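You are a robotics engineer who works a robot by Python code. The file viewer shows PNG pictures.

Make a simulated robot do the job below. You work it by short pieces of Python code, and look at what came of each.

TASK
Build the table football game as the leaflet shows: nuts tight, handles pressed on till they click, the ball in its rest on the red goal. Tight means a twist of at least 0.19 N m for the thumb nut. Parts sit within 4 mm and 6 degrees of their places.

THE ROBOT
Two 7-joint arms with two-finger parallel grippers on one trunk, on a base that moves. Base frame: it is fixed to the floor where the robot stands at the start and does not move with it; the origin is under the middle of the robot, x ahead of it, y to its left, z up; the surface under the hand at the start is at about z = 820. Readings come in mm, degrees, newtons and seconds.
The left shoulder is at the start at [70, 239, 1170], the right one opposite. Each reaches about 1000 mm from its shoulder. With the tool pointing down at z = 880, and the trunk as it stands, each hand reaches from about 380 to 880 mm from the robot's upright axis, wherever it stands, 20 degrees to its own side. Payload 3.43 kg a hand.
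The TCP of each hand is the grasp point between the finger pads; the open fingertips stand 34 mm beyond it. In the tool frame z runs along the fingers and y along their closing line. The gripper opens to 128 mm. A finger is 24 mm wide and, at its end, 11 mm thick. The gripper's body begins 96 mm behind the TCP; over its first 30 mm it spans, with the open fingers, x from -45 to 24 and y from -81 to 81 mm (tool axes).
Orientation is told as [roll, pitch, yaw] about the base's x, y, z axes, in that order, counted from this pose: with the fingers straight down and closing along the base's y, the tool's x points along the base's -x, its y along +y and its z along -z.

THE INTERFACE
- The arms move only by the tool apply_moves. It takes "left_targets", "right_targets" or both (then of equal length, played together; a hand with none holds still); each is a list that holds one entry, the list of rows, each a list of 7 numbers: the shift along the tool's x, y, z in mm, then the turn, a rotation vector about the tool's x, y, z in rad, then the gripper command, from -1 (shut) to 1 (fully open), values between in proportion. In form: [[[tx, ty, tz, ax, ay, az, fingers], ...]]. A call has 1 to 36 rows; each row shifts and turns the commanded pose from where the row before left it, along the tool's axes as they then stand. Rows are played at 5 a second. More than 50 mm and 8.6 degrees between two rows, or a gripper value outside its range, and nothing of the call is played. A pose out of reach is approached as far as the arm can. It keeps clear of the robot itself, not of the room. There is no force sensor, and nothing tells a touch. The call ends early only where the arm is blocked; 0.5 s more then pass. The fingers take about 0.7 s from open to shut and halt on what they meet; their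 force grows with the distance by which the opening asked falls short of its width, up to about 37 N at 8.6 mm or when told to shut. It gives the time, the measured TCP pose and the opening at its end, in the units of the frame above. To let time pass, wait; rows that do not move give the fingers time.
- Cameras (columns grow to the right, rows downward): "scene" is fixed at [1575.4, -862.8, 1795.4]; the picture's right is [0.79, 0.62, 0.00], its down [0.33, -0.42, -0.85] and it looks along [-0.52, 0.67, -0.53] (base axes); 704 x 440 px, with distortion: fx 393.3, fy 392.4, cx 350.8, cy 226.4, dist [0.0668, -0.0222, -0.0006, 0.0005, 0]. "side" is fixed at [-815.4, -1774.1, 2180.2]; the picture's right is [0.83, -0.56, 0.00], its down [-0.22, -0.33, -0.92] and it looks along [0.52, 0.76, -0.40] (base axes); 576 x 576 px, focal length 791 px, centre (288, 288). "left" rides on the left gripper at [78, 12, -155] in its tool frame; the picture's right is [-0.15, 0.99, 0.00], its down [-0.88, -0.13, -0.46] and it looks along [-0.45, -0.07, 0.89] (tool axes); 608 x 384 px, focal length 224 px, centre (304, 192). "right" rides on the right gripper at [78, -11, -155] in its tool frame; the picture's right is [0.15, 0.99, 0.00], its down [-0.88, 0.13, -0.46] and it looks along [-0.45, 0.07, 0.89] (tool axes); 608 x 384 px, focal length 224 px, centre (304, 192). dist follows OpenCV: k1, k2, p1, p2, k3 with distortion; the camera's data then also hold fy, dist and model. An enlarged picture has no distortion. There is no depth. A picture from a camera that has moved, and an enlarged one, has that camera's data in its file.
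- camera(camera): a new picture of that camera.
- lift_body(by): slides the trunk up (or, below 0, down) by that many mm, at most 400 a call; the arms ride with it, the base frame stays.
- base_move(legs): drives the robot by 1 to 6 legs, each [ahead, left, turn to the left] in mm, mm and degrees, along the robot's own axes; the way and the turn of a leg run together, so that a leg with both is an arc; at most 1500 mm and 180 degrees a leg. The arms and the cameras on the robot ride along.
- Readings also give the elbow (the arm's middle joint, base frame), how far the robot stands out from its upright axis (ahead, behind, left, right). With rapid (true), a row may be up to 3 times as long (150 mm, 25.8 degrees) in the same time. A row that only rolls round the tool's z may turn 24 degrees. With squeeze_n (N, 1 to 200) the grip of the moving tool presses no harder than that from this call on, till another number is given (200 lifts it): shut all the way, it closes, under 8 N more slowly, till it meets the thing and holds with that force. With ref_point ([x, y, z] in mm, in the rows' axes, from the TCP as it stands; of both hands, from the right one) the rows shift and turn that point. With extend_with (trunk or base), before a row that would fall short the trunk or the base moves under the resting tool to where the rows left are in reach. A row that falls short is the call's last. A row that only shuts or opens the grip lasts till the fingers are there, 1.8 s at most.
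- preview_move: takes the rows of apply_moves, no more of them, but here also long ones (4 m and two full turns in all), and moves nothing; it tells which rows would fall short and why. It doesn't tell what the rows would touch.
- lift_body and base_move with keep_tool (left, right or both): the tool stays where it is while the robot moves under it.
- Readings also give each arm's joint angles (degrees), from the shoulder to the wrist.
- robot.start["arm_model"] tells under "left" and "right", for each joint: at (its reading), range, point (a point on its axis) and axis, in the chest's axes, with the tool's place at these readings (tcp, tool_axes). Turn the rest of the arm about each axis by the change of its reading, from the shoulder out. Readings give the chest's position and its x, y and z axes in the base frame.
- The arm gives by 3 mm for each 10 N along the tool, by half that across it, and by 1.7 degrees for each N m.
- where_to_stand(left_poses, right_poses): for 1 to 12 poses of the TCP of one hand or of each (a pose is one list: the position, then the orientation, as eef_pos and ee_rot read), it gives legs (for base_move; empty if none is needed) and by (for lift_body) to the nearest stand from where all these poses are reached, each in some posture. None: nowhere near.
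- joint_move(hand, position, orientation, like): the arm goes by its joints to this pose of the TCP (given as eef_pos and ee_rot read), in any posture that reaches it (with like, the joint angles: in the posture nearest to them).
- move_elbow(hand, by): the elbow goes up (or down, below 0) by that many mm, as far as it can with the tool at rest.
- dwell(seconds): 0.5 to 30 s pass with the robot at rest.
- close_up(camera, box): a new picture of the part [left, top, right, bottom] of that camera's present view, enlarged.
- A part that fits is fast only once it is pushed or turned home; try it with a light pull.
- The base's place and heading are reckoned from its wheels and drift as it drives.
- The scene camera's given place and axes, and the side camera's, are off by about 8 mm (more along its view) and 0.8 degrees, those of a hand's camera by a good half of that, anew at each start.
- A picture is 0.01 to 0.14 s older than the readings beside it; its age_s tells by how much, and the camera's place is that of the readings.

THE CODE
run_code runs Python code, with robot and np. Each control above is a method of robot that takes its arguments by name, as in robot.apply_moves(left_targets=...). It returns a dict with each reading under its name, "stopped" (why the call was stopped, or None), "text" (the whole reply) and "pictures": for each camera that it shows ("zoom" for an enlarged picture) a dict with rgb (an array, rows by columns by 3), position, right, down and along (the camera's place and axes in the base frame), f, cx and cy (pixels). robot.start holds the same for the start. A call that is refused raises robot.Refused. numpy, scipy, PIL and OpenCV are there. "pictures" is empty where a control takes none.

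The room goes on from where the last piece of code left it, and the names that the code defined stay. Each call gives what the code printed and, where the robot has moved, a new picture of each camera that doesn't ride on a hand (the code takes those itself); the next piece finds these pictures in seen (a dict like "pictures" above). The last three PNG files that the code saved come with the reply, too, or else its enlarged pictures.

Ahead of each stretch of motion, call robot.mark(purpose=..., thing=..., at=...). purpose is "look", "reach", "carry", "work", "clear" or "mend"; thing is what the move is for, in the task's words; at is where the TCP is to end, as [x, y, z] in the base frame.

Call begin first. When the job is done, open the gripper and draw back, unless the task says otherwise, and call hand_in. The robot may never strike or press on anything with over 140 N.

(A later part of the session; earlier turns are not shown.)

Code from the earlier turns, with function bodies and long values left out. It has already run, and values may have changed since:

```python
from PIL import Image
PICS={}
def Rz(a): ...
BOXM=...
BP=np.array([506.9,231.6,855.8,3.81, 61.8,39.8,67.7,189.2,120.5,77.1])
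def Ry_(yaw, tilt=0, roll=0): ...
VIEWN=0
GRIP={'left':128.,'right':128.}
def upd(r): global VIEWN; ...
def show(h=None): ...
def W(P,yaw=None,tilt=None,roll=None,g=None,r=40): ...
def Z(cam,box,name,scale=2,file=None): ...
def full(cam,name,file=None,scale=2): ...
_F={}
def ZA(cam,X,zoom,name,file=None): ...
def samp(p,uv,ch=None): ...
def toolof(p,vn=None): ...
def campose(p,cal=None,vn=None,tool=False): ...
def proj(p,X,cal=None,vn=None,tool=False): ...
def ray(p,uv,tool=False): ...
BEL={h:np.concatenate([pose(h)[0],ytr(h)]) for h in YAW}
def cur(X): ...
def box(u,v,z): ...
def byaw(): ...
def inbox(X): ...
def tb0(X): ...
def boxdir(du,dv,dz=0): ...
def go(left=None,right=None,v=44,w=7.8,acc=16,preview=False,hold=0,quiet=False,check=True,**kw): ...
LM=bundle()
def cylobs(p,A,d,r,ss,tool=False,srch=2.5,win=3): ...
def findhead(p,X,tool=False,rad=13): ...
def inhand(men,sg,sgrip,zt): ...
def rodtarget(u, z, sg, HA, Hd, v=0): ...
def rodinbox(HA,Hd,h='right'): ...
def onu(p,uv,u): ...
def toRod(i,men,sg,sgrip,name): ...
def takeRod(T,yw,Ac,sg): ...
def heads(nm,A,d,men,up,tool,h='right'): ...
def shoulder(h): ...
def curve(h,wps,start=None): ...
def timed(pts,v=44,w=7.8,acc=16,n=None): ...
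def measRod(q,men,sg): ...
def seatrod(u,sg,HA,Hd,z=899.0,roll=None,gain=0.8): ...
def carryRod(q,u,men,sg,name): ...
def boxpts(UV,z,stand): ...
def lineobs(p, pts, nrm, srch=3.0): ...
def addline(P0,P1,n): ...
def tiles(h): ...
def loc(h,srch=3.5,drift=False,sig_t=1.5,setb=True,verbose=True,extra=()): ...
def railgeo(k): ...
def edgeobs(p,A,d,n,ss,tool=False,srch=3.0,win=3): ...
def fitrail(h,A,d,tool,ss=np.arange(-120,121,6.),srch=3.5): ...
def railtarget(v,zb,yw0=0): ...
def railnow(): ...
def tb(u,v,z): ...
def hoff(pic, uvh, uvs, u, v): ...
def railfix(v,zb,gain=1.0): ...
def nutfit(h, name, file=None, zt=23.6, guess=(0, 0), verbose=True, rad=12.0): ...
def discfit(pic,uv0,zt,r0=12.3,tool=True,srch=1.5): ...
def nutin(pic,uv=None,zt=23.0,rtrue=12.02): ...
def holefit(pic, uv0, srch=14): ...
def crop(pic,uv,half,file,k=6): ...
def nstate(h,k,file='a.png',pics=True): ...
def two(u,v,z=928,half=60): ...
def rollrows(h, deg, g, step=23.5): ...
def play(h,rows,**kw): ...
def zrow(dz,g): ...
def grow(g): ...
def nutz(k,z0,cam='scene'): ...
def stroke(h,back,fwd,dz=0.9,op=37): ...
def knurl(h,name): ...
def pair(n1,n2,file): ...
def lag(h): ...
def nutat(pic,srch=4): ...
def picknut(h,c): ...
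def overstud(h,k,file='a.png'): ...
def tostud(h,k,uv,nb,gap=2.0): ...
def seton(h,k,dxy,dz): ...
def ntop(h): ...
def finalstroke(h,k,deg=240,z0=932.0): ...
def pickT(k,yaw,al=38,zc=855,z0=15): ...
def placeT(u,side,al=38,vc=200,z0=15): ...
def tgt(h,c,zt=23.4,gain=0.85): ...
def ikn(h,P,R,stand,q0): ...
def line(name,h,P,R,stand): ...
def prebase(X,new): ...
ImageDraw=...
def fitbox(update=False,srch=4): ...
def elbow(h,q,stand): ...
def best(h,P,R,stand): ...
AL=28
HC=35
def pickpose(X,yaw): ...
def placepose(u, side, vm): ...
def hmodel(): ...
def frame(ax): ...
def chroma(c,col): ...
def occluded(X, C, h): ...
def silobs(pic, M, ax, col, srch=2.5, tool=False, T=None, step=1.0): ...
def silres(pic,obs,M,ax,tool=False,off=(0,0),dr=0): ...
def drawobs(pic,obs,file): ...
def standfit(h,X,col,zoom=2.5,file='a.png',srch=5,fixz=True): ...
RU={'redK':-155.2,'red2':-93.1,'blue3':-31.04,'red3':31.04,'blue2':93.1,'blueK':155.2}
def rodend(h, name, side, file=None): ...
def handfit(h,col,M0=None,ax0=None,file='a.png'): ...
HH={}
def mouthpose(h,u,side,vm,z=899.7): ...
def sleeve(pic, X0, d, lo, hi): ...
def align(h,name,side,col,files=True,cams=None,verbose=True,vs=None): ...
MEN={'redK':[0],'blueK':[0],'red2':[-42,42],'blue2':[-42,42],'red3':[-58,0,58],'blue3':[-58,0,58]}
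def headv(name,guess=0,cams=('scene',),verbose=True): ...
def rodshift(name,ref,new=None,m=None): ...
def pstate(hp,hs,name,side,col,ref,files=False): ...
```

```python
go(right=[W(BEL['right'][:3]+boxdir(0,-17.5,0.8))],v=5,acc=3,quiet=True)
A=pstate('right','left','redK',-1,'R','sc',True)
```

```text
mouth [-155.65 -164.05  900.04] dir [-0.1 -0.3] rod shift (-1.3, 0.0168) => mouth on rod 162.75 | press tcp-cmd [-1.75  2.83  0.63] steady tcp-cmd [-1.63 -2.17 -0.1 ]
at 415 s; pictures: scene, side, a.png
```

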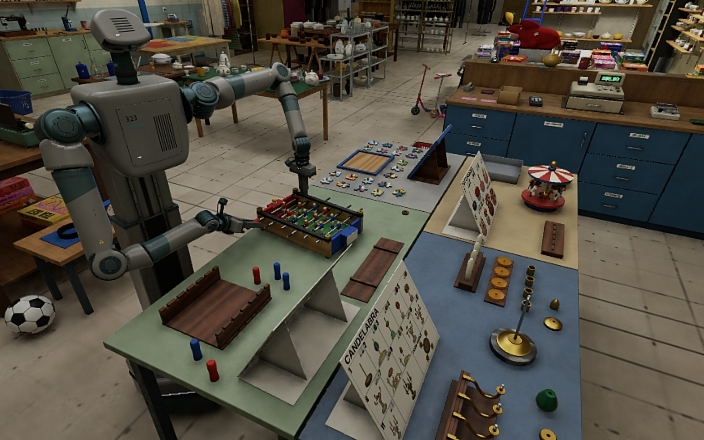

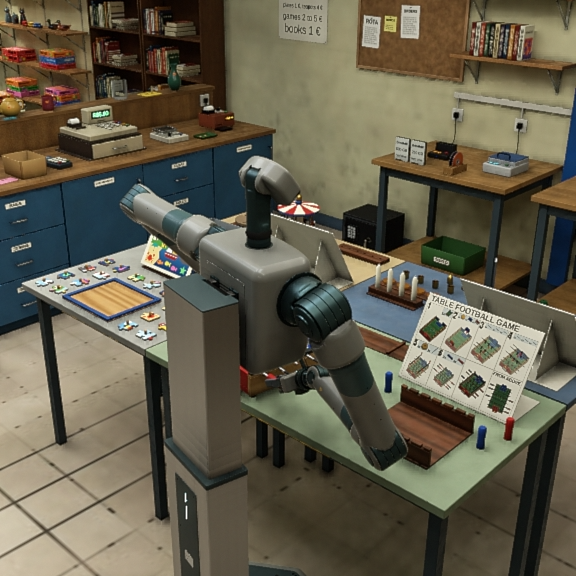

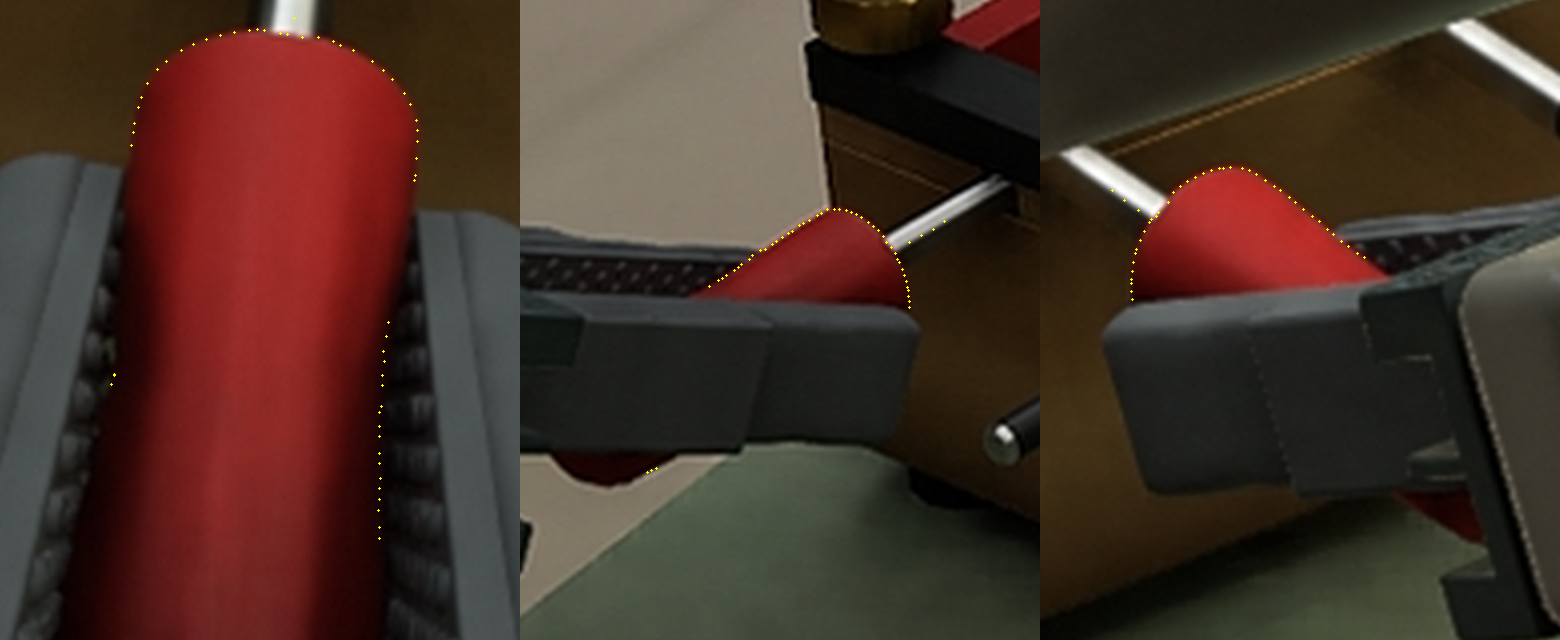

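```python
for n in ('red2','red3'):
    ZA('scene',tb(RU[n],-175,900),6,'t'); print(n,'sleeve',sleeve('t',tb(RU[n],0,899.7),Rz(np.radians(BP[3]))@[0,-1,0],150,176))
for n in ('blue3','blue2','blueK'):
    ZA('scene',tb(RU[n],175,900),6,'t'); print(n,'sleeve',sleeve('t',tb(RU[n],0,899.7),Rz(np.radians(BP[3]))@[0,1,0],156,176))
def letgo(hp,hs,side,dv):
    # the steadying hand opens as the pressing hand brings the rod to its middle; then that opens too
    go(**{hp:[W(BEL[hp][:3]+boxdir(0,dv,0))],hs:[W(BEL[hs][:3]+[0,0,0.01],g=26)]},v=3,acc=3,quiet=True)
    robot.mark(purpose='clear',thing='handle',at=[float(x) for x in BEL[hp][:3]]); play(hp,grow(44))
letgo('right','left',-1,164.05+2.83-0.5-161.1)
print(rodshift('redK','sc'))
X=cur(LM['hR2']); yw=-25; Pp=pickpose(X,yw); zt=Ry_(yw,AL)[:,2]; P=BEL['right'][:3]; zc=Ry_(*BEL['right'][3:6])[:,2]
pr=[W(P-zc*45+[0,0,40],r=30),W(Pp-zt*85+[0,0,10],yw,AL,0,g=50,r=45),W(Pp,yw,AL,0)]
PL=BEL['left'][:3]; S=box(RU['red2']+0.3,147,920)
pl=[W(PL+[0,0,38],r=14),W(S+[0,0,38],r=14),W(S,byaw()+90,0,0,g=24)]
robot.mark(purpose='reach',thing='red handle',at=[float(x) for x in Pp])
go(left=pl,right=pr)
M2,obs=standfit('right',X,'R',zoom=3,srch=4); P,R=toolof('hs'); print('crossing in tool',(M2+[0,0,HC]-P)@R)
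uu,ve,T=rodend('left','red2',1); ZA('scene',tb(-120,-120,900),6,'sc','b.png')
```

```text
red2 sleeve (np.float64(165.15000000000344), np.float64(-0.04082202748897685))
red3 sleeve (np.float64(161.4000000000026), np.float64(-0.038691642508039574))
blue3 sleeve (np.float64(163.70000000000175), np.float64(-0.02312569397627408))
blue2 sleeve (np.float64(161.50000000000125), np.float64(-0.0214873802215962))
blueK sleeve (np.float64(174.9500000000043), np.float64(-0.006314801461373214))
(2.0, 0.0886)
left n 21 err [-1.74  1.37 -1.1 ] [ 0.  -0.1  0.2]
left [408.7 374.6 918.9] [93.8 -0.1  0.2] w 25.6 q [50.8, 94.6, -95.1, 111.7, -106.4, 48.3, -62.8]
t 422.8 stopped None base [99.4, -231.6, -0.3] chest z 1389.3
right n 21 err [ 0.35  1.39 -0.76] [-0.  -0.1  0.2]
right [ 603.8 -160.7  861. ] [-25.   27.9   0.2] w 49.5 q [67.6, -2.9, -117.2, 93.0, -136.6, 86.7, -43.7]
t 422.8 stopped None base [99.4, -231.6, -0.3] chest z 1389.3
standing at [ 606.68 -163.53  819.4 ] n 167 rms 0.56 sd [0.1  0.04 0.07]
crossing in tool [-0.27 -0.9   7.59]
red2 u [-93.45 -93.45 -93.45 -93.45] far edge v 154.0 tcp in box [-94.42 147.24 919.46]
at 423 s; pictures: scene, side, a.png, b.png
```

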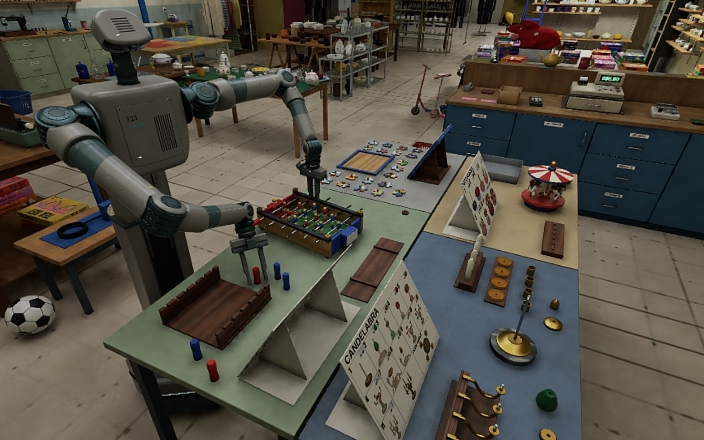

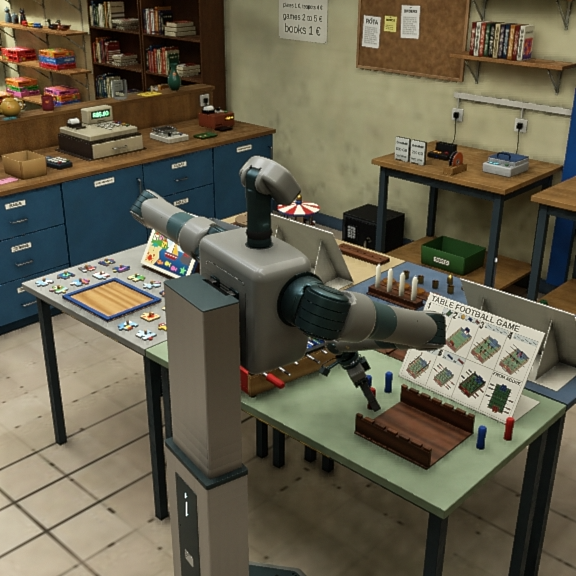

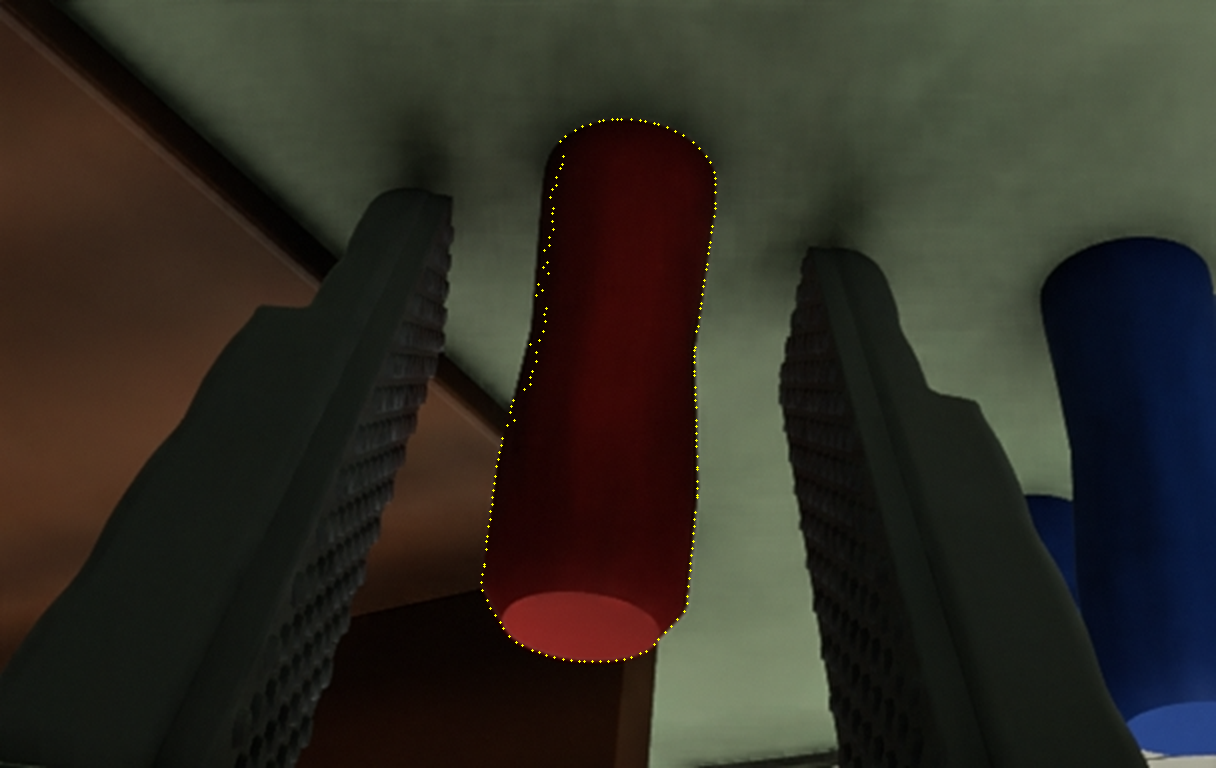

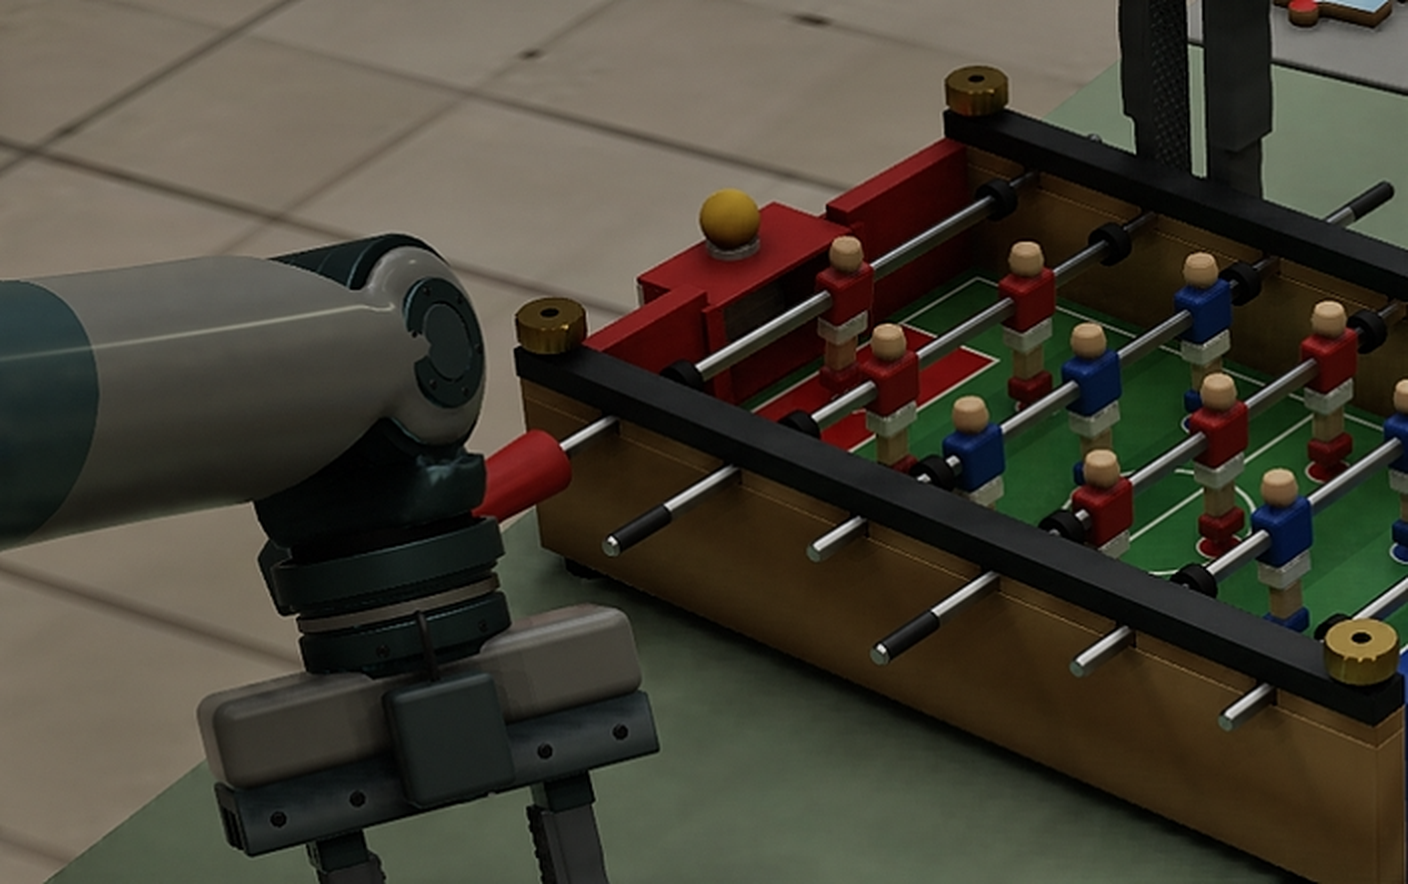

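```python
full('left','lf','a.png'); ZA('left',box(-125,20,890),2.6,'lk','b.png')
Z('scene',[262,186,322,224],'sk',2,'c.png')
```

```text
at 423 s; pictures: a.png, b.png, c.png
```

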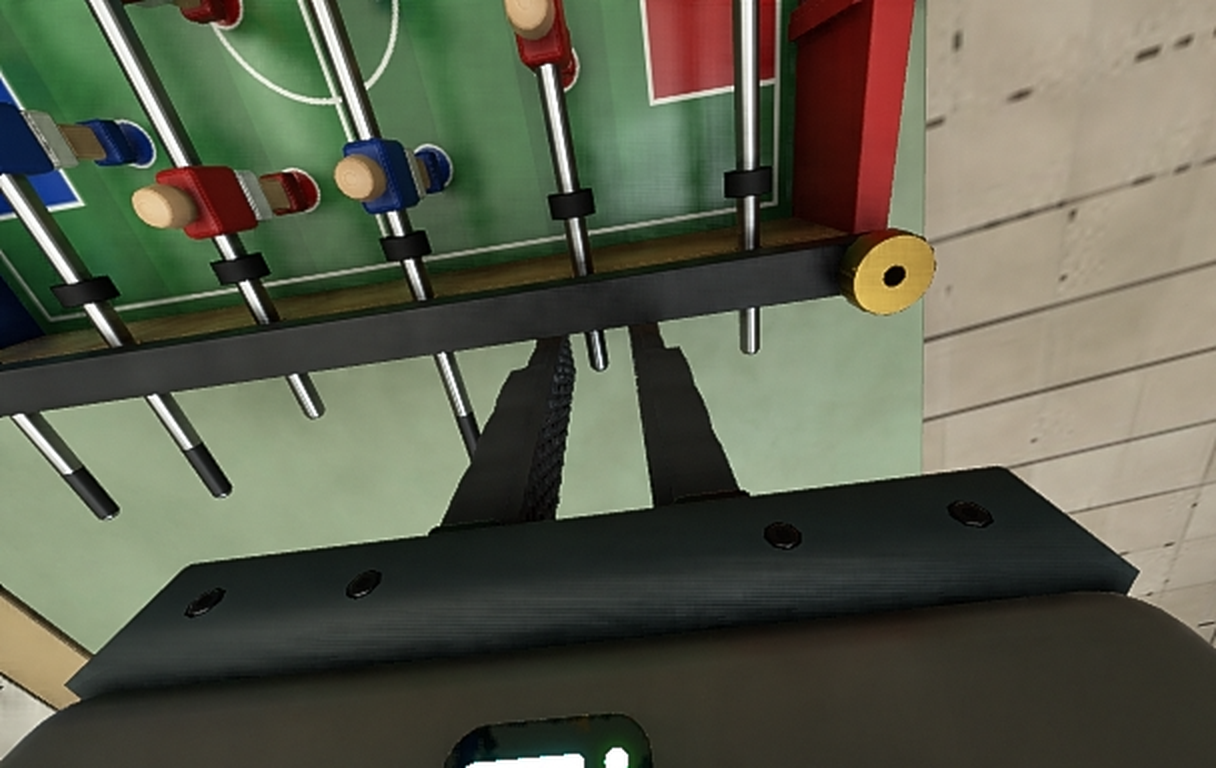

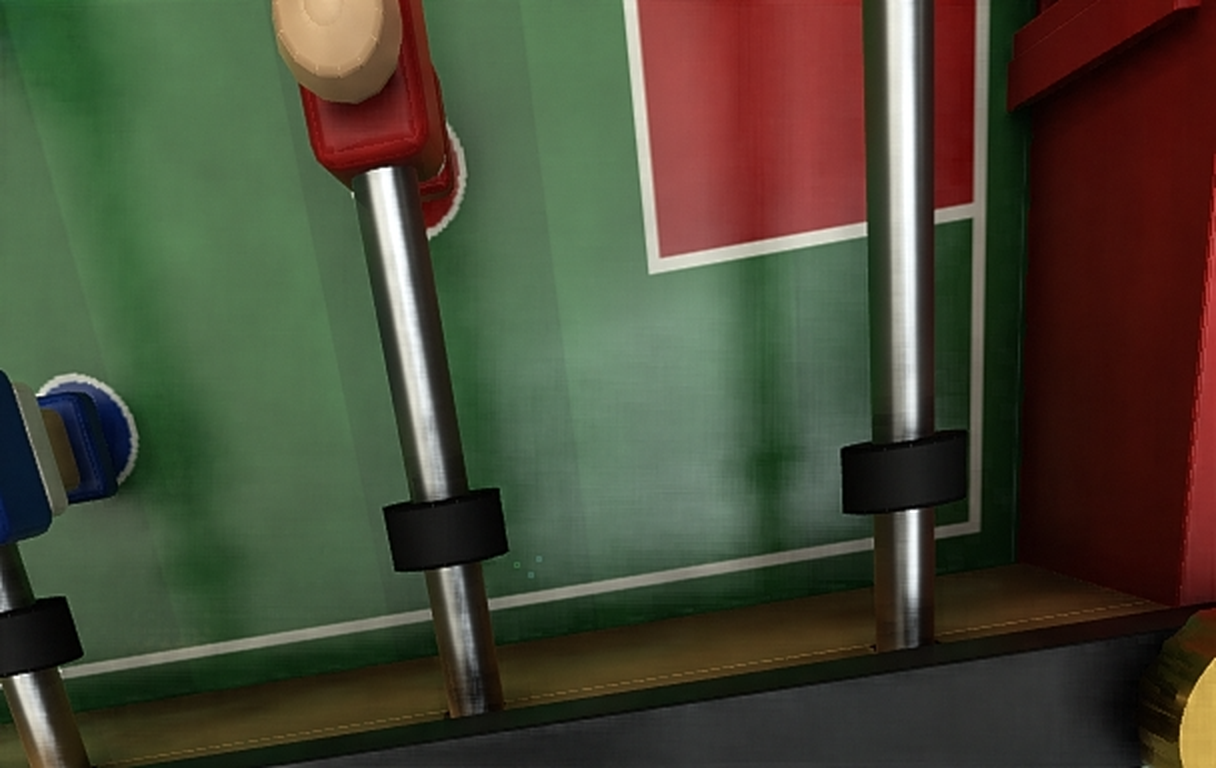

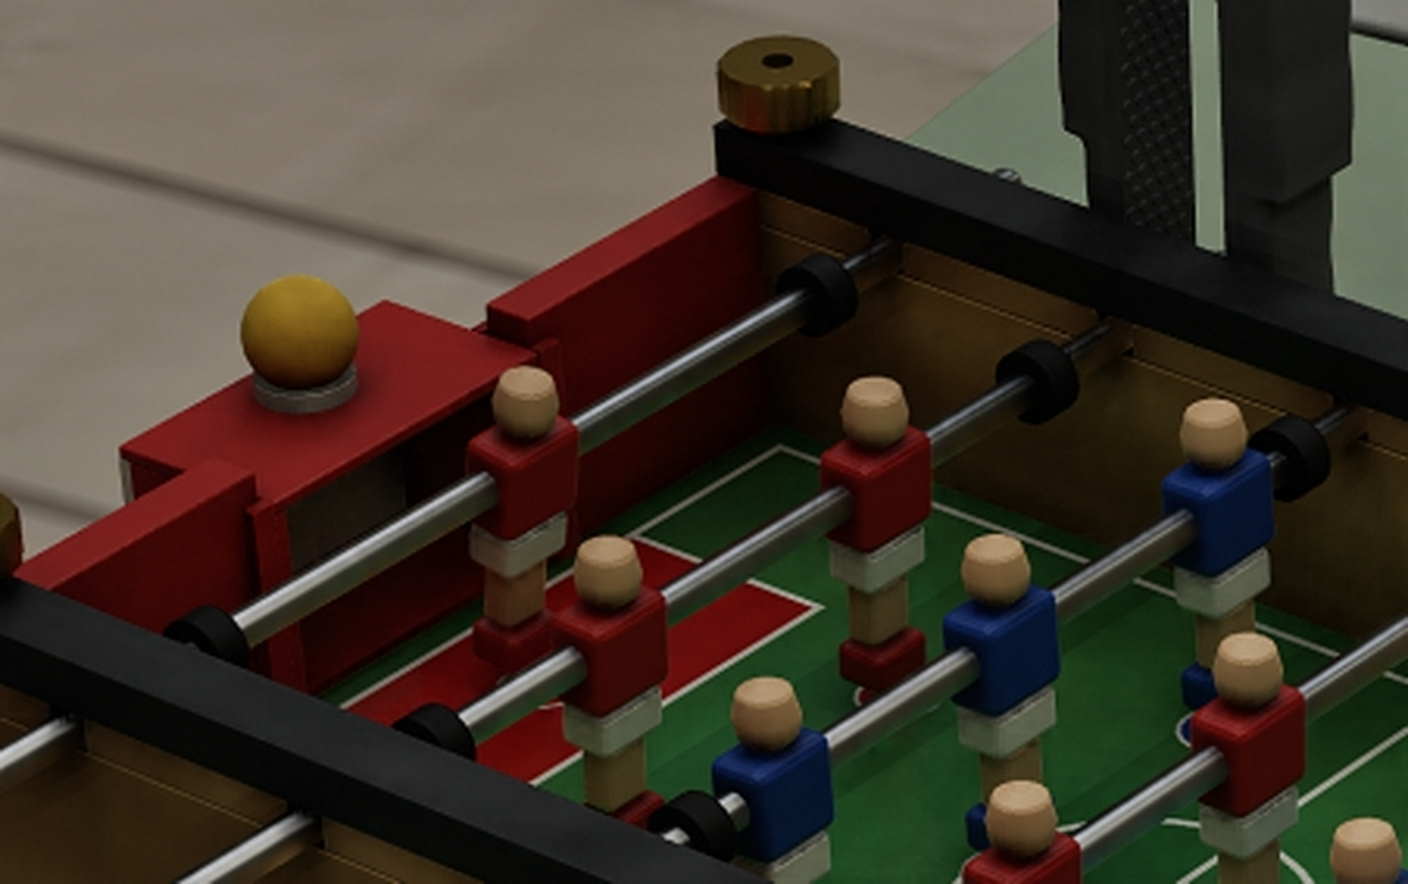

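```python
def lean(name,guess=0,pic=None,verbose=False,cam='scene'):
    u=RU[name]; out=[]
    if pic is None: ZA(cam,tb(u,0,895),6,'ln'); pic='ln'
    p=PICS[pic]; C,_=campose(p); R0=Rz(np.radians(BP[3]))
    for m in MEN[name]:
        X=tb(u,m+guess,899.7); n=np.cross(X-C,[0,0,1.]); n/=np.linalg.norm(n); t=np.arange(-15,15,0.1); res=[]
        for zs in(np.arange(914.5,919,1.),np.arange(868,873,1.)):
            cs=[]
            for z in zs:
                c=samp(p,proj(p,X+[0,0,z-899.7]+t[:,None]*n)); g=c[:,1]/(c[:,0]+1); b=c[:,2]/(c[:,0]+1); mk=(g>0.5)&(g<0.97)&(b>0.15)&(b<0.72)&(c[:,0]>22)
                d=np.diff(np.concatenate([[0],mk.astype(int),[0]])); a,e=np.where(d>0)[0],np.where(d<0)[0]
                ok=[(abs(t[(i+j)//2]),(t[i]+t[j-1])/2,(j-i)*.1) for i,j in zip(a,e) if i>0 and j<len(t) and 9<(j-i)*.1<15]
                if ok: cs.append(min(ok)[1:])
            res.append((np.median([c[0] for c in cs]),np.median([c[1] for c in cs]),zs.mean()) if len(cs)>=2 else None)
        if verbose: print(m,res)
        if None in res: continue
        nu,nv=n@R0[:,0],n@R0[:,1]; th=np.arcsin((res[0][0]-res[1][0])/nu/(res[0][2]-res[1][2])); dv=(res[0][0]-nu*np.sin(th)*(res[0][2]-899.7))/nv+guess
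        out.append((m,round(float(np.degrees(th)),1),round(float(dv),1)))
    return out
for n in RU: print(n,lean(n,verbose=True))
Image.new('RGB',(8,8)).save('a.png')
```

```text
0 [(np.float64(1.7999999999999403), np.float64(12.5), np.float64(916.5)), (np.float64(0.19999999999994555), np.float64(10.0), np.float64(870.0))]
redK [(0, 2.8, 1.7)]
-42 [(np.float64(-0.8500000000000503), np.float64(13.4), np.float64(916.5)), (np.float64(-2.050000000000045), np.float64(10.3), np.float64(870.0))]
42 [(np.float64(-2.8750000000000435), np.float64(13.150000000000002), np.float64(916.5)), (np.float64(-4.675000000000036), np.float64(10.650000000000002), np.float64(870.0))]
red2 [(-42, 2.0, -1.9), (42, 3.0, -5.3)]
-58 [(np.float64(-6.325000000000031), np.float64(11.3), np.float64(916.5)), None]
0 [(np.float64(0.6499999999999453), np.float64(13.0), np.float64(916.5)), (np.float64(1.9499999999999407), np.float64(9.700000000000001), np.float64(870.0))]
58 [None, None]
blue3 [(0, -2.1, 1.7)]
-58 [(np.float64(-6.300000000000031), np.float64(11.5), np.float64(916.5)), None]
0 [(np.float64(0.34999999999994547), np.float64(14.200000000000001), np.float64(916.5)), (np.float64(-0.10000000000005382), np.float64(10.100000000000001), np.float64(870.0))]
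58 [None, (np.float64(6.449999999999923), np.float64(10.400000000000002), np.float64(870.0))]
red3 [(0, 0.7, 0.3)]
-42 [(np.float64(0.24999999999994493), np.float64(12.5), np.float64(916.5)), (np.float64(1.4999999999999414), np.float64(10.3), np.float64(870.0))]
42 [None, (np.float64(-0.5000000000000524), np.float64(10.0), np.float64(870.0))]
blue2 [(-42, -2.0, 1.1)]
0 [(np.float64(0.6499999999999435), np.float64(12.4), np.float64(916.5)), None]
blueK []
at 423 s; pictures: a.png
```

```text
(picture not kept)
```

```python
MEN.update({'red2':[-40,40],'blue2':[-40,40],'red3':[-65,0,65],'blue3':[-65,0,65]})
print({k:np.round(v,1) for k,v in BOXM.items()} if isinstance(BOXM,dict) else BOXM)
for pic in('sc','sk','ln'): print(pic,lean('redK',pic=pic,verbose=True),lean('red2',pic=pic))
for i in range(3): print(lean('redK'))
Z('scene',[262,186,322,224],'sk',2,'c.png'); im=Image.open('c.png'); d=ImageDraw.Draw(im)
for n in('redK','red2','blue3'):
    for m in MEN[n]: d.line([tuple(q) for q in proj('sk',np.array([tb(RU[n],m,z) for z in(925,850)]))],fill=(255,255,0))
im.save('c.png')
```

```text
{'RK': array([-2.5,  0. ,  0. ]), 'RD_L': array([-1.5,  1. ,  0. ]), 'RD_R': array([-1.5, -1. ,  0. ]), 'B3_L': array([-0.5,  0. ,  1. ]), 'B3_C': array([-0.5,  0. ,  0. ]), 'B3_R': array([-0.5,  0. , -1. ]), 'R3_L': array([0.5, 0. , 1. ]), 'R3_C': array([0.5, 0. , 0. ]), 'R3_R': array([ 0.5,  0. , -1. ]), 'BD_L': array([1.5, 1. , 0. ]), 'BD_R': array([ 1.5, -1. ,  0. ]), 'BK': array([2.5, 0. , 0. ])}
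0 [(np.float64(1.6499999999999408), np.float64(12.8), np.float64(916.5)), (np.float64(-0.1250000000000524), np.float64(10.450000000000001), np.float64(870.0))]
sc [(0, 3.1, 1.4)] [(-40, 1.9, -3.7), (40, 2.8, -3.0)]
0 [(np.float64(1.299999999999942), np.float64(12.9), np.float64(916.5)), None]
sk [] [(-40, 2.1, -3.9), (40, 2.6, -3.6)]
0 [(np.float64(1.6499999999999408), np.float64(12.8), np.float64(916.5)), (np.float64(-0.17500000000005267), np.float64(10.65), np.float64(870.0))]
ln [(0, 3.1, 1.4)] [(-40, 1.8, -3.9), (40, 3.1, -3.3)]
[(0, 2.6, 1.7)]
[(0, 2.7, 1.7)]
[(0, 2.6, 1.7)]
at 423 s; pictures: c.png
```

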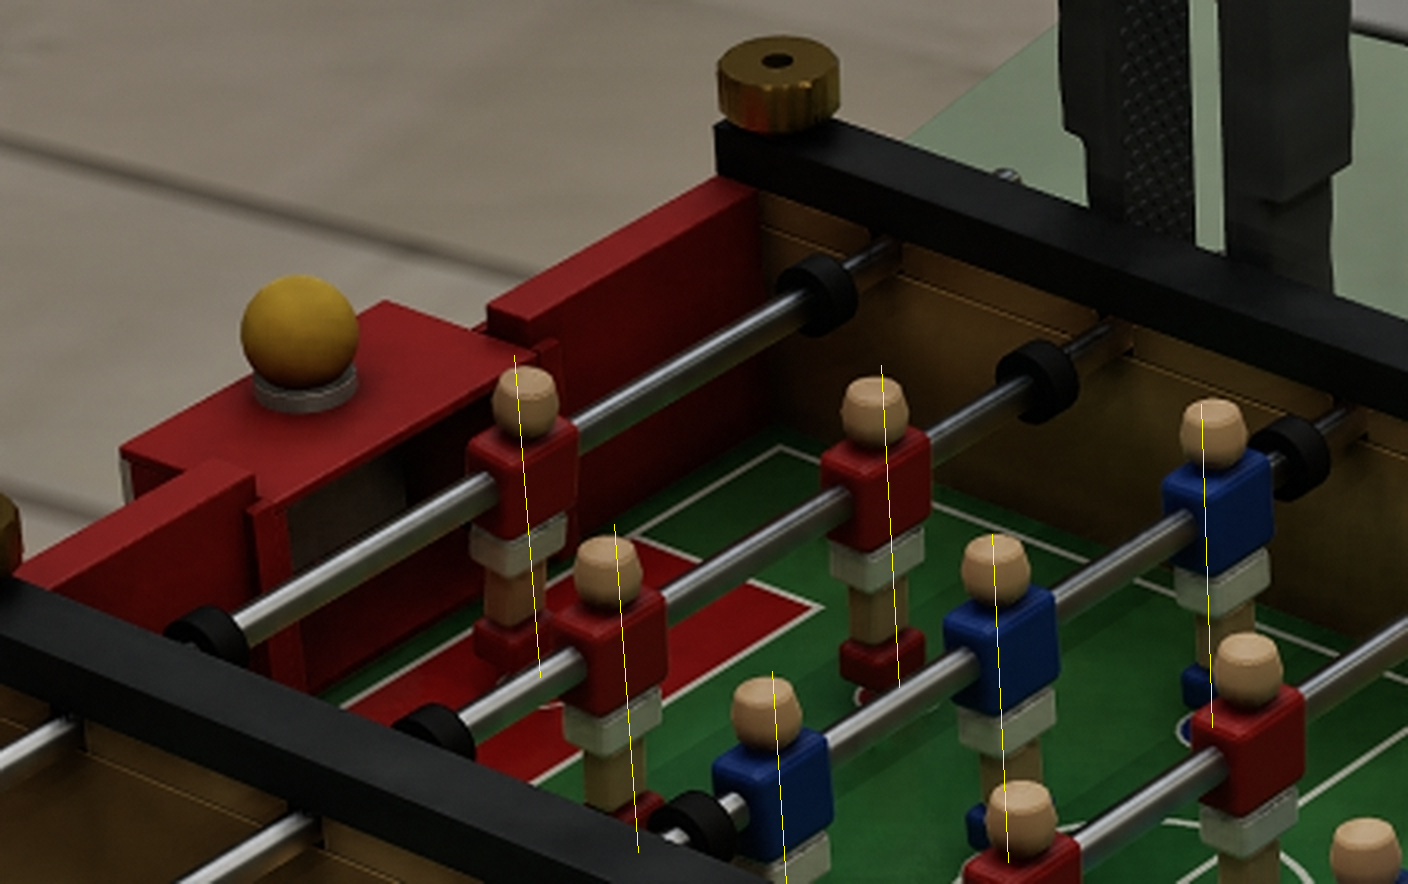

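```python
def strips(file='a.png',cam='scene',names=None,guess={}):
    ims=[]
    for name in (names or RU):
        u=RU[name]; ZA(cam,tb(u,0,895),6,'ln'); p=PICS['ln']; C,_=campose(p); m={'redK':0,'blueK':0,'red2':40,'blue2':40,'red3':0,'blue3':0}[name]
        X=tb(u,m+guess.get(name,0),899.7); n=np.cross(X-C,[0,0,1.]); n/=np.linalg.norm(n); t=np.arange(-15,15,1/7); zs=np.arange(930,845,-1/7)
        c=samp(p,proj(p,X+(zs-899.7)[:,None,None]*np.array([0,0,1.])+t[None,:,None]*n)); c=np.nan_to_num(255*(c/255)**0.7).astype('u1'); c[::4,105]=[255,255,0]; c[::8,70]=c[::8,140]=[0,255,255]; ims.append(c)
        R0=Rz(np.radians(BP[3])); print(name,'nu %.2f nv %.2f'%(n@R0[:,0],n@R0[:,1]))
    Image.fromarray(np.hstack(ims)).save(file)
strips()
```

```text
redK nu 0.72 nv 0.70
red2 nu 0.75 nv 0.67
blue3 nu 0.75 nv 0.66
red3 nu 0.77 nv 0.63
blue2 nu 0.80 nv 0.60
blueK nu 0.81 nv 0.58
at 423 s; pictures: a.png
```

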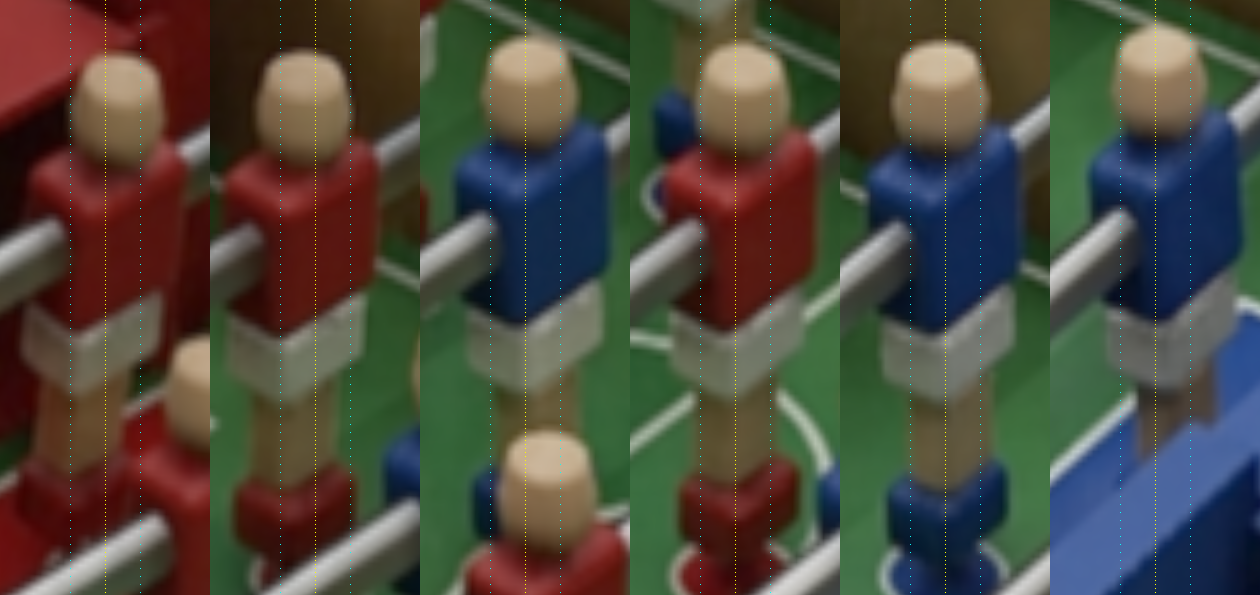

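```python
def lean(name,guess=0,cam='scene',pic=None):
    u=RU[name]; out=[]
    if pic is None: ZA(cam,tb(u,0,895),6,'ln'); pic='ln'
    p=PICS[pic]; C,_=campose(p); R0=Rz(np.radians(BP[3])); up=np.array([0,0,1.])
    for m in {'redK':[0],'blueK':[0],'red2':[-40,40],'blue2':[-40,40],'red3':[0,65],'blue3':[0,65]}[name]:
        X=tb(u,m+guess,899.7); n=np.cross(X-C,up); n/=np.linalg.norm(n); nu,nv=n@R0[:,0],n@R0[:,1]
        def c(ss,r,off,srch): 
            o=cylobs(pic,X+n*off,up,r,ss,srch=srch,win=1.2); return float(np.median([(q[4]-X)@n for q in o])),min(q[3] for q in o)
        hd,q1=c([15,16,17],6.55,0,5); sh,q2=c([-18.5,-17.5],9.4,0,5); lg,q3=c([-31,-30,-29],6.0,sh+(sh-hd)*12/34,1.6)
        th=np.arcsin((hd-lg)/nu/46); out.append((m,round(float(np.degrees(th)),1),round(float(np.degrees((hd-sh)/nu/34)),1),'v %.1f'%((hd-nu*np.sin(th)*16)/nv+guess)))
    return out
for n in RU: print(n,lean(n))
ZA('scene',tb(RU['red2'],0,915),6,'ref')
P,R=toolof('hs'); ax=R[2].copy(); ax[1]=0; Mt=(M2-P)@R; Mt[1]=0; HH['right']=(Mt,ax/np.linalg.norm(ax)); print(HH['right'])
r=robot.apply_moves(left_targets=[grow(0)],right_targets=[grow(0)]); upd(r); GRIP['left']=GRIP['right']=0; show()
print('after grip',lean('red2'))
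Pf,af=mouthpose('right',RU['red2']+0.3,-1,191+7); P=BEL['right'][:3]
robot.mark(purpose='carry',thing='red handle',at=[float(x) for x in Pf])
go(right=[W(P+[0,0,75],yw-3,AL-4,0,r=45),W(Pf+boxdir(0,-40,14),*af,r=25),W(Pf,*af)])
A=align('right','red2',-1,'R')
```

```text
redK [(0, 9.2, 9.3, 'v -0.1')]
red2 [(-40, 2.4, 3.6, 'v -3.0'), (40, 1.8, 1.8, 'v -3.0')]
blue3 [(0, -1.3, -0.9, 'v 2.1'), (65, -1.0, -0.6, 'v 5.0')]
red3 [(0, 1.9, 0.9, 'v 1.0'), (65, 1.5, 2.1, 'v 4.3')]
blue2 [(-40, -1.8, -1.9, 'v -0.9'), (40, -1.8, -1.7, 'v 0.1')]
blueK [(0, -3.9, -3.1, 'v 2.6')]
(array([16.1 ,  0.  , 38.52]), array([-0.47,  0.  , -0.88]))
left [408.9 373.3 919.9] [93.9  0.2 -0.3] w 6.5 q [50.8, 94.9, -95.1, 112.1, -107.2, 47.9, -62.1]
right [ 604.2 -160.8  860.6] [-24.9  27.9   0. ] w 23.3 q [67.6, -3.0, -117.2, 92.9, -136.4, 86.7, -43.9]
t 423.8 stopped None base [99.5, -231.6, -0.3] chest z 1389.6
after grip [(-40, 1.1, 1.6, 'v -2.6'), (40, 1.7, 0.1, 'v -3.0')]
right n 19 err [-1.25  0.9   1.51] [0.2  0.11 0.1 ]
right [434.8 -11.6 905. ] [-86.  -62.    0.1] w 23.3 q [27.3, 15.2, -78.3, 104.2, -127.7, 35.2, -25.8]
t 428.0 stopped None base [99.4, -231.6, -0.3] chest z 1389.1
red2 mouth [ -93.56 -198.53  900.73] (by hand pose [ -93.24 -198.29  900.44] ) dir deg [ 0.15 -0.11] rod u,z [-92.29 899.77] sleeve {'a_right': np.float64(164.1), 'a_scene': np.float64(164.4), 'a_side': np.float64(165.2)}
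  mouth-rod (u,z) [-1.27  0.97] sd [0.08 0.1 ] n {'a_right': (60, 8), 'a_scene': (48, 8), 'a_side': (45, 8)} offs [ 0.03 -0.34 -0.65  0.02  0.86 -0.34] tcp-cmd (box) [-0.34 -0.28  0.77]
at 428 s; pictures: scene, side, a.png
```

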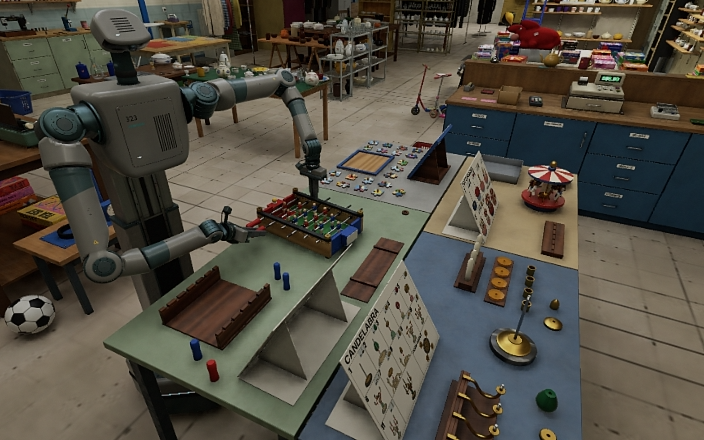

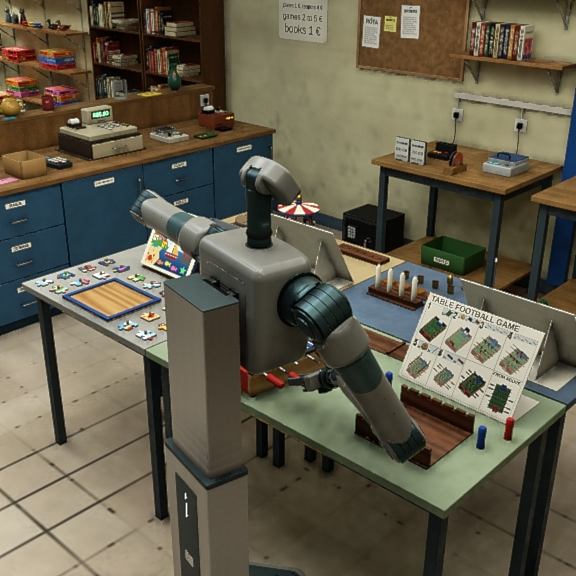

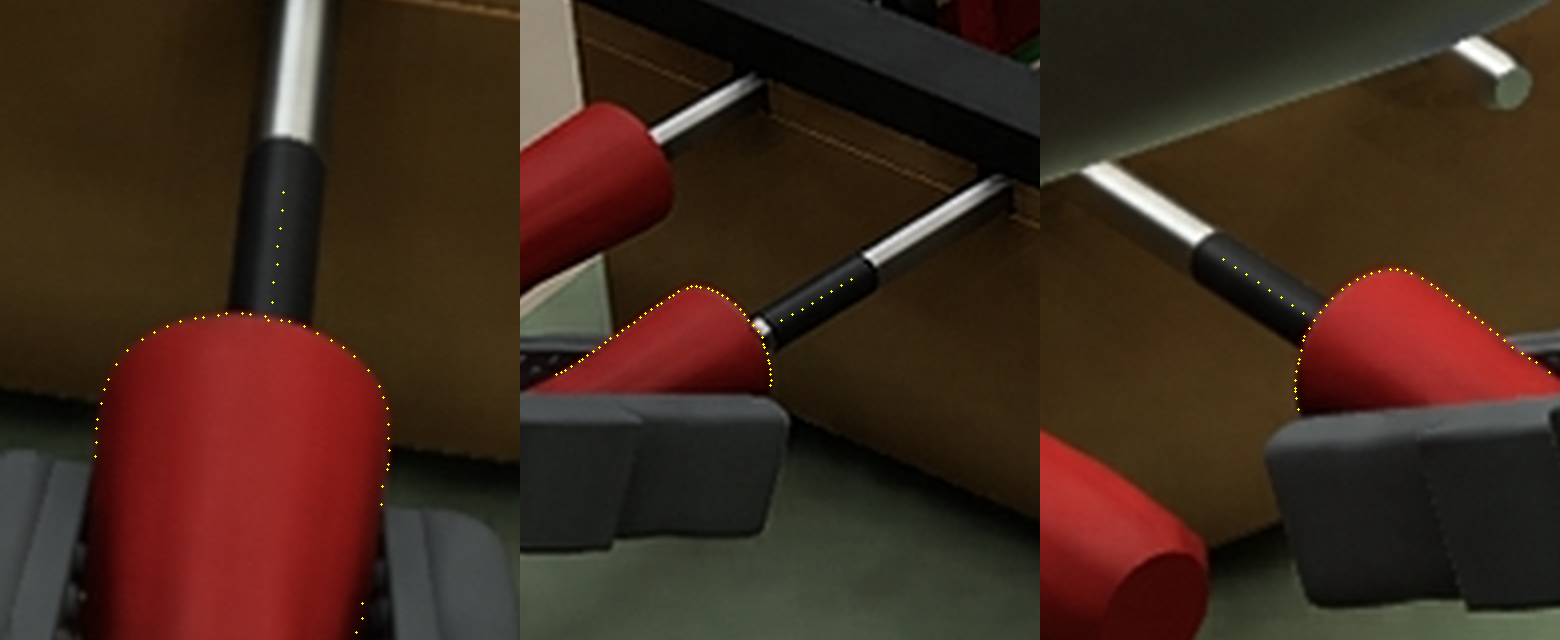

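```python
def closein(hp,name,side,col,A,gap=3.0,gain=0.85,**kw):
    tip=A['sleeve']+26.2; dv=abs(A['m'][1])-tip-gap
    go(**{hp:[W(BEL[hp][:3]+boxdir(-gain*A['e'][0],-side*max(dv,0),-gain*A['e'][1]))]},v=4,acc=4,quiet=True)
    return align(hp,name,side,col,**kw)
def presson(hp,hs,name,side,col,A,over=9.0):
    home=A['sleeve']-0.4; b=BEL[hp][:3]; dv=abs(A['m'][1])-home
    robot.mark(purpose='work',thing=('red' if col=='R' else 'blue')+' handle',at=[float(x) for x in b+boxdir(0,-side*dv)])
    p1=b+boxdir(-0.5*A['e'][0],-side*2,-0.5*A['e'][1]); p2=p1+boxdir(0,-side*(dv-2+over),-0.3)
    go(**{hp:[W(p1,r=1),W(p2)]},v=4.5,acc=3,quiet=True)
    B=pstate(hp,hs,name,side,col,'ref',True); print('expected home',home,'lean',lean(name,B['sh'])); return B
A=closein('right','red2',-1,'R',A)
if np.hypot(*A['e'])<0.8: B=presson('right','left','red2',-1,'R',A)
```

```text
red2 mouth [ -93.01 -192.12  898.73] (by hand pose [ -93.04 -191.75  898.43] ) dir deg [0.33 0.24] rod u,z [-92.14 899.7 ] sleeve {'a_right': np.float64(163.9), 'a_scene': np.float64(164.5), 'a_side': np.float64(165.2)}
  mouth-rod (u,z) [-0.88 -0.98] sd [0.08 0.11] n {'a_right': (61, 6), 'a_scene': (50, 6), 'a_side': (44, 6)} offs [-0.3  -0.42 -1.07  0.08  0.99 -0.16] tcp-cmd (box) [-1.23  1.03 -0.4 ]
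at 429 s; pictures: scene, side, a.png
```

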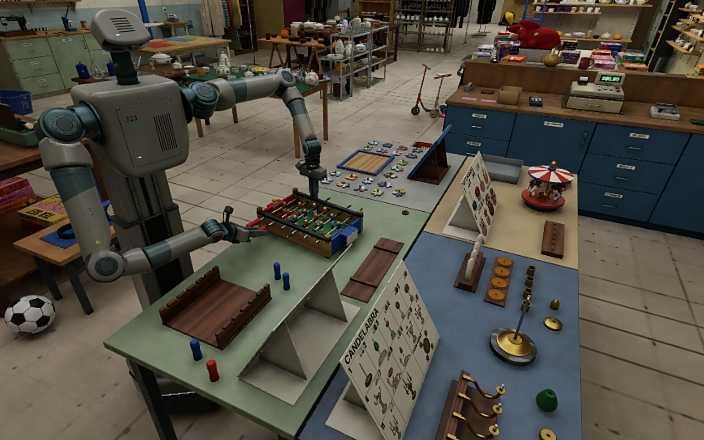

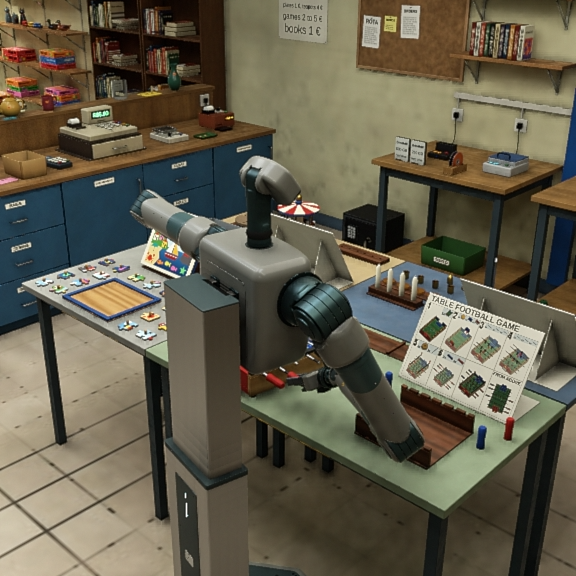

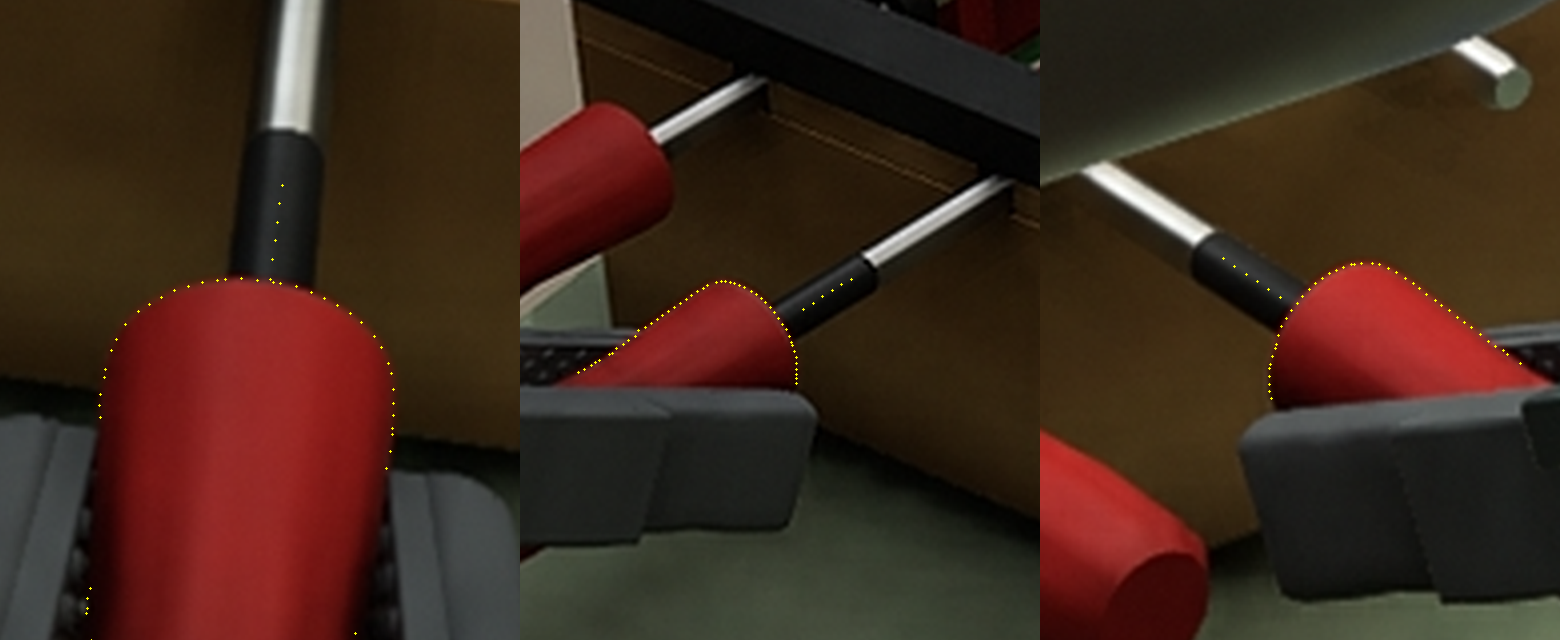

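```python
A=closein('right','red2',-1,'R',A,gain=0.65)
if np.hypot(*A['e'])<0.9: B=presson('right','left','red2',-1,'R',A)
```

```text
red2 mouth [ -92.3  -192.2   899.24] (by hand pose [ -92.33 -191.96  899.09] ) dir deg [0.36 0.1 ] rod u,z [-91.94 899.77] sleeve {'a_right': np.float64(163.8), 'a_scene': np.float64(164.5), 'a_side': np.float64(165.4)}
  mouth-rod (u,z) [-0.36 -0.53] sd [0.08 0.11] n {'a_right': (62, 6), 'a_scene': (49, 6), 'a_side': (44, 6)} offs [-0.31 -0.46 -1.15 -0.07  0.63 -0.16] tcp-cmd (box) [-1.09  0.81 -0.39]
mouth [ -92.44 -160.61  899.46] dir [ 0.2 -0.4] rod shift (3.3, 0.008) => mouth on rod 163.91 | press tcp-cmd [-0.96 -5.4  -0.53] steady tcp-cmd [-0.99  3.02  0.66]
expected home 163.4000000000036 lean [(-40, 1.9, 1.5, 'v 0.6'), (40, 1.3, 1.2, 'v 0.3')]
at 432 s; pictures: scene, side, a.png
```

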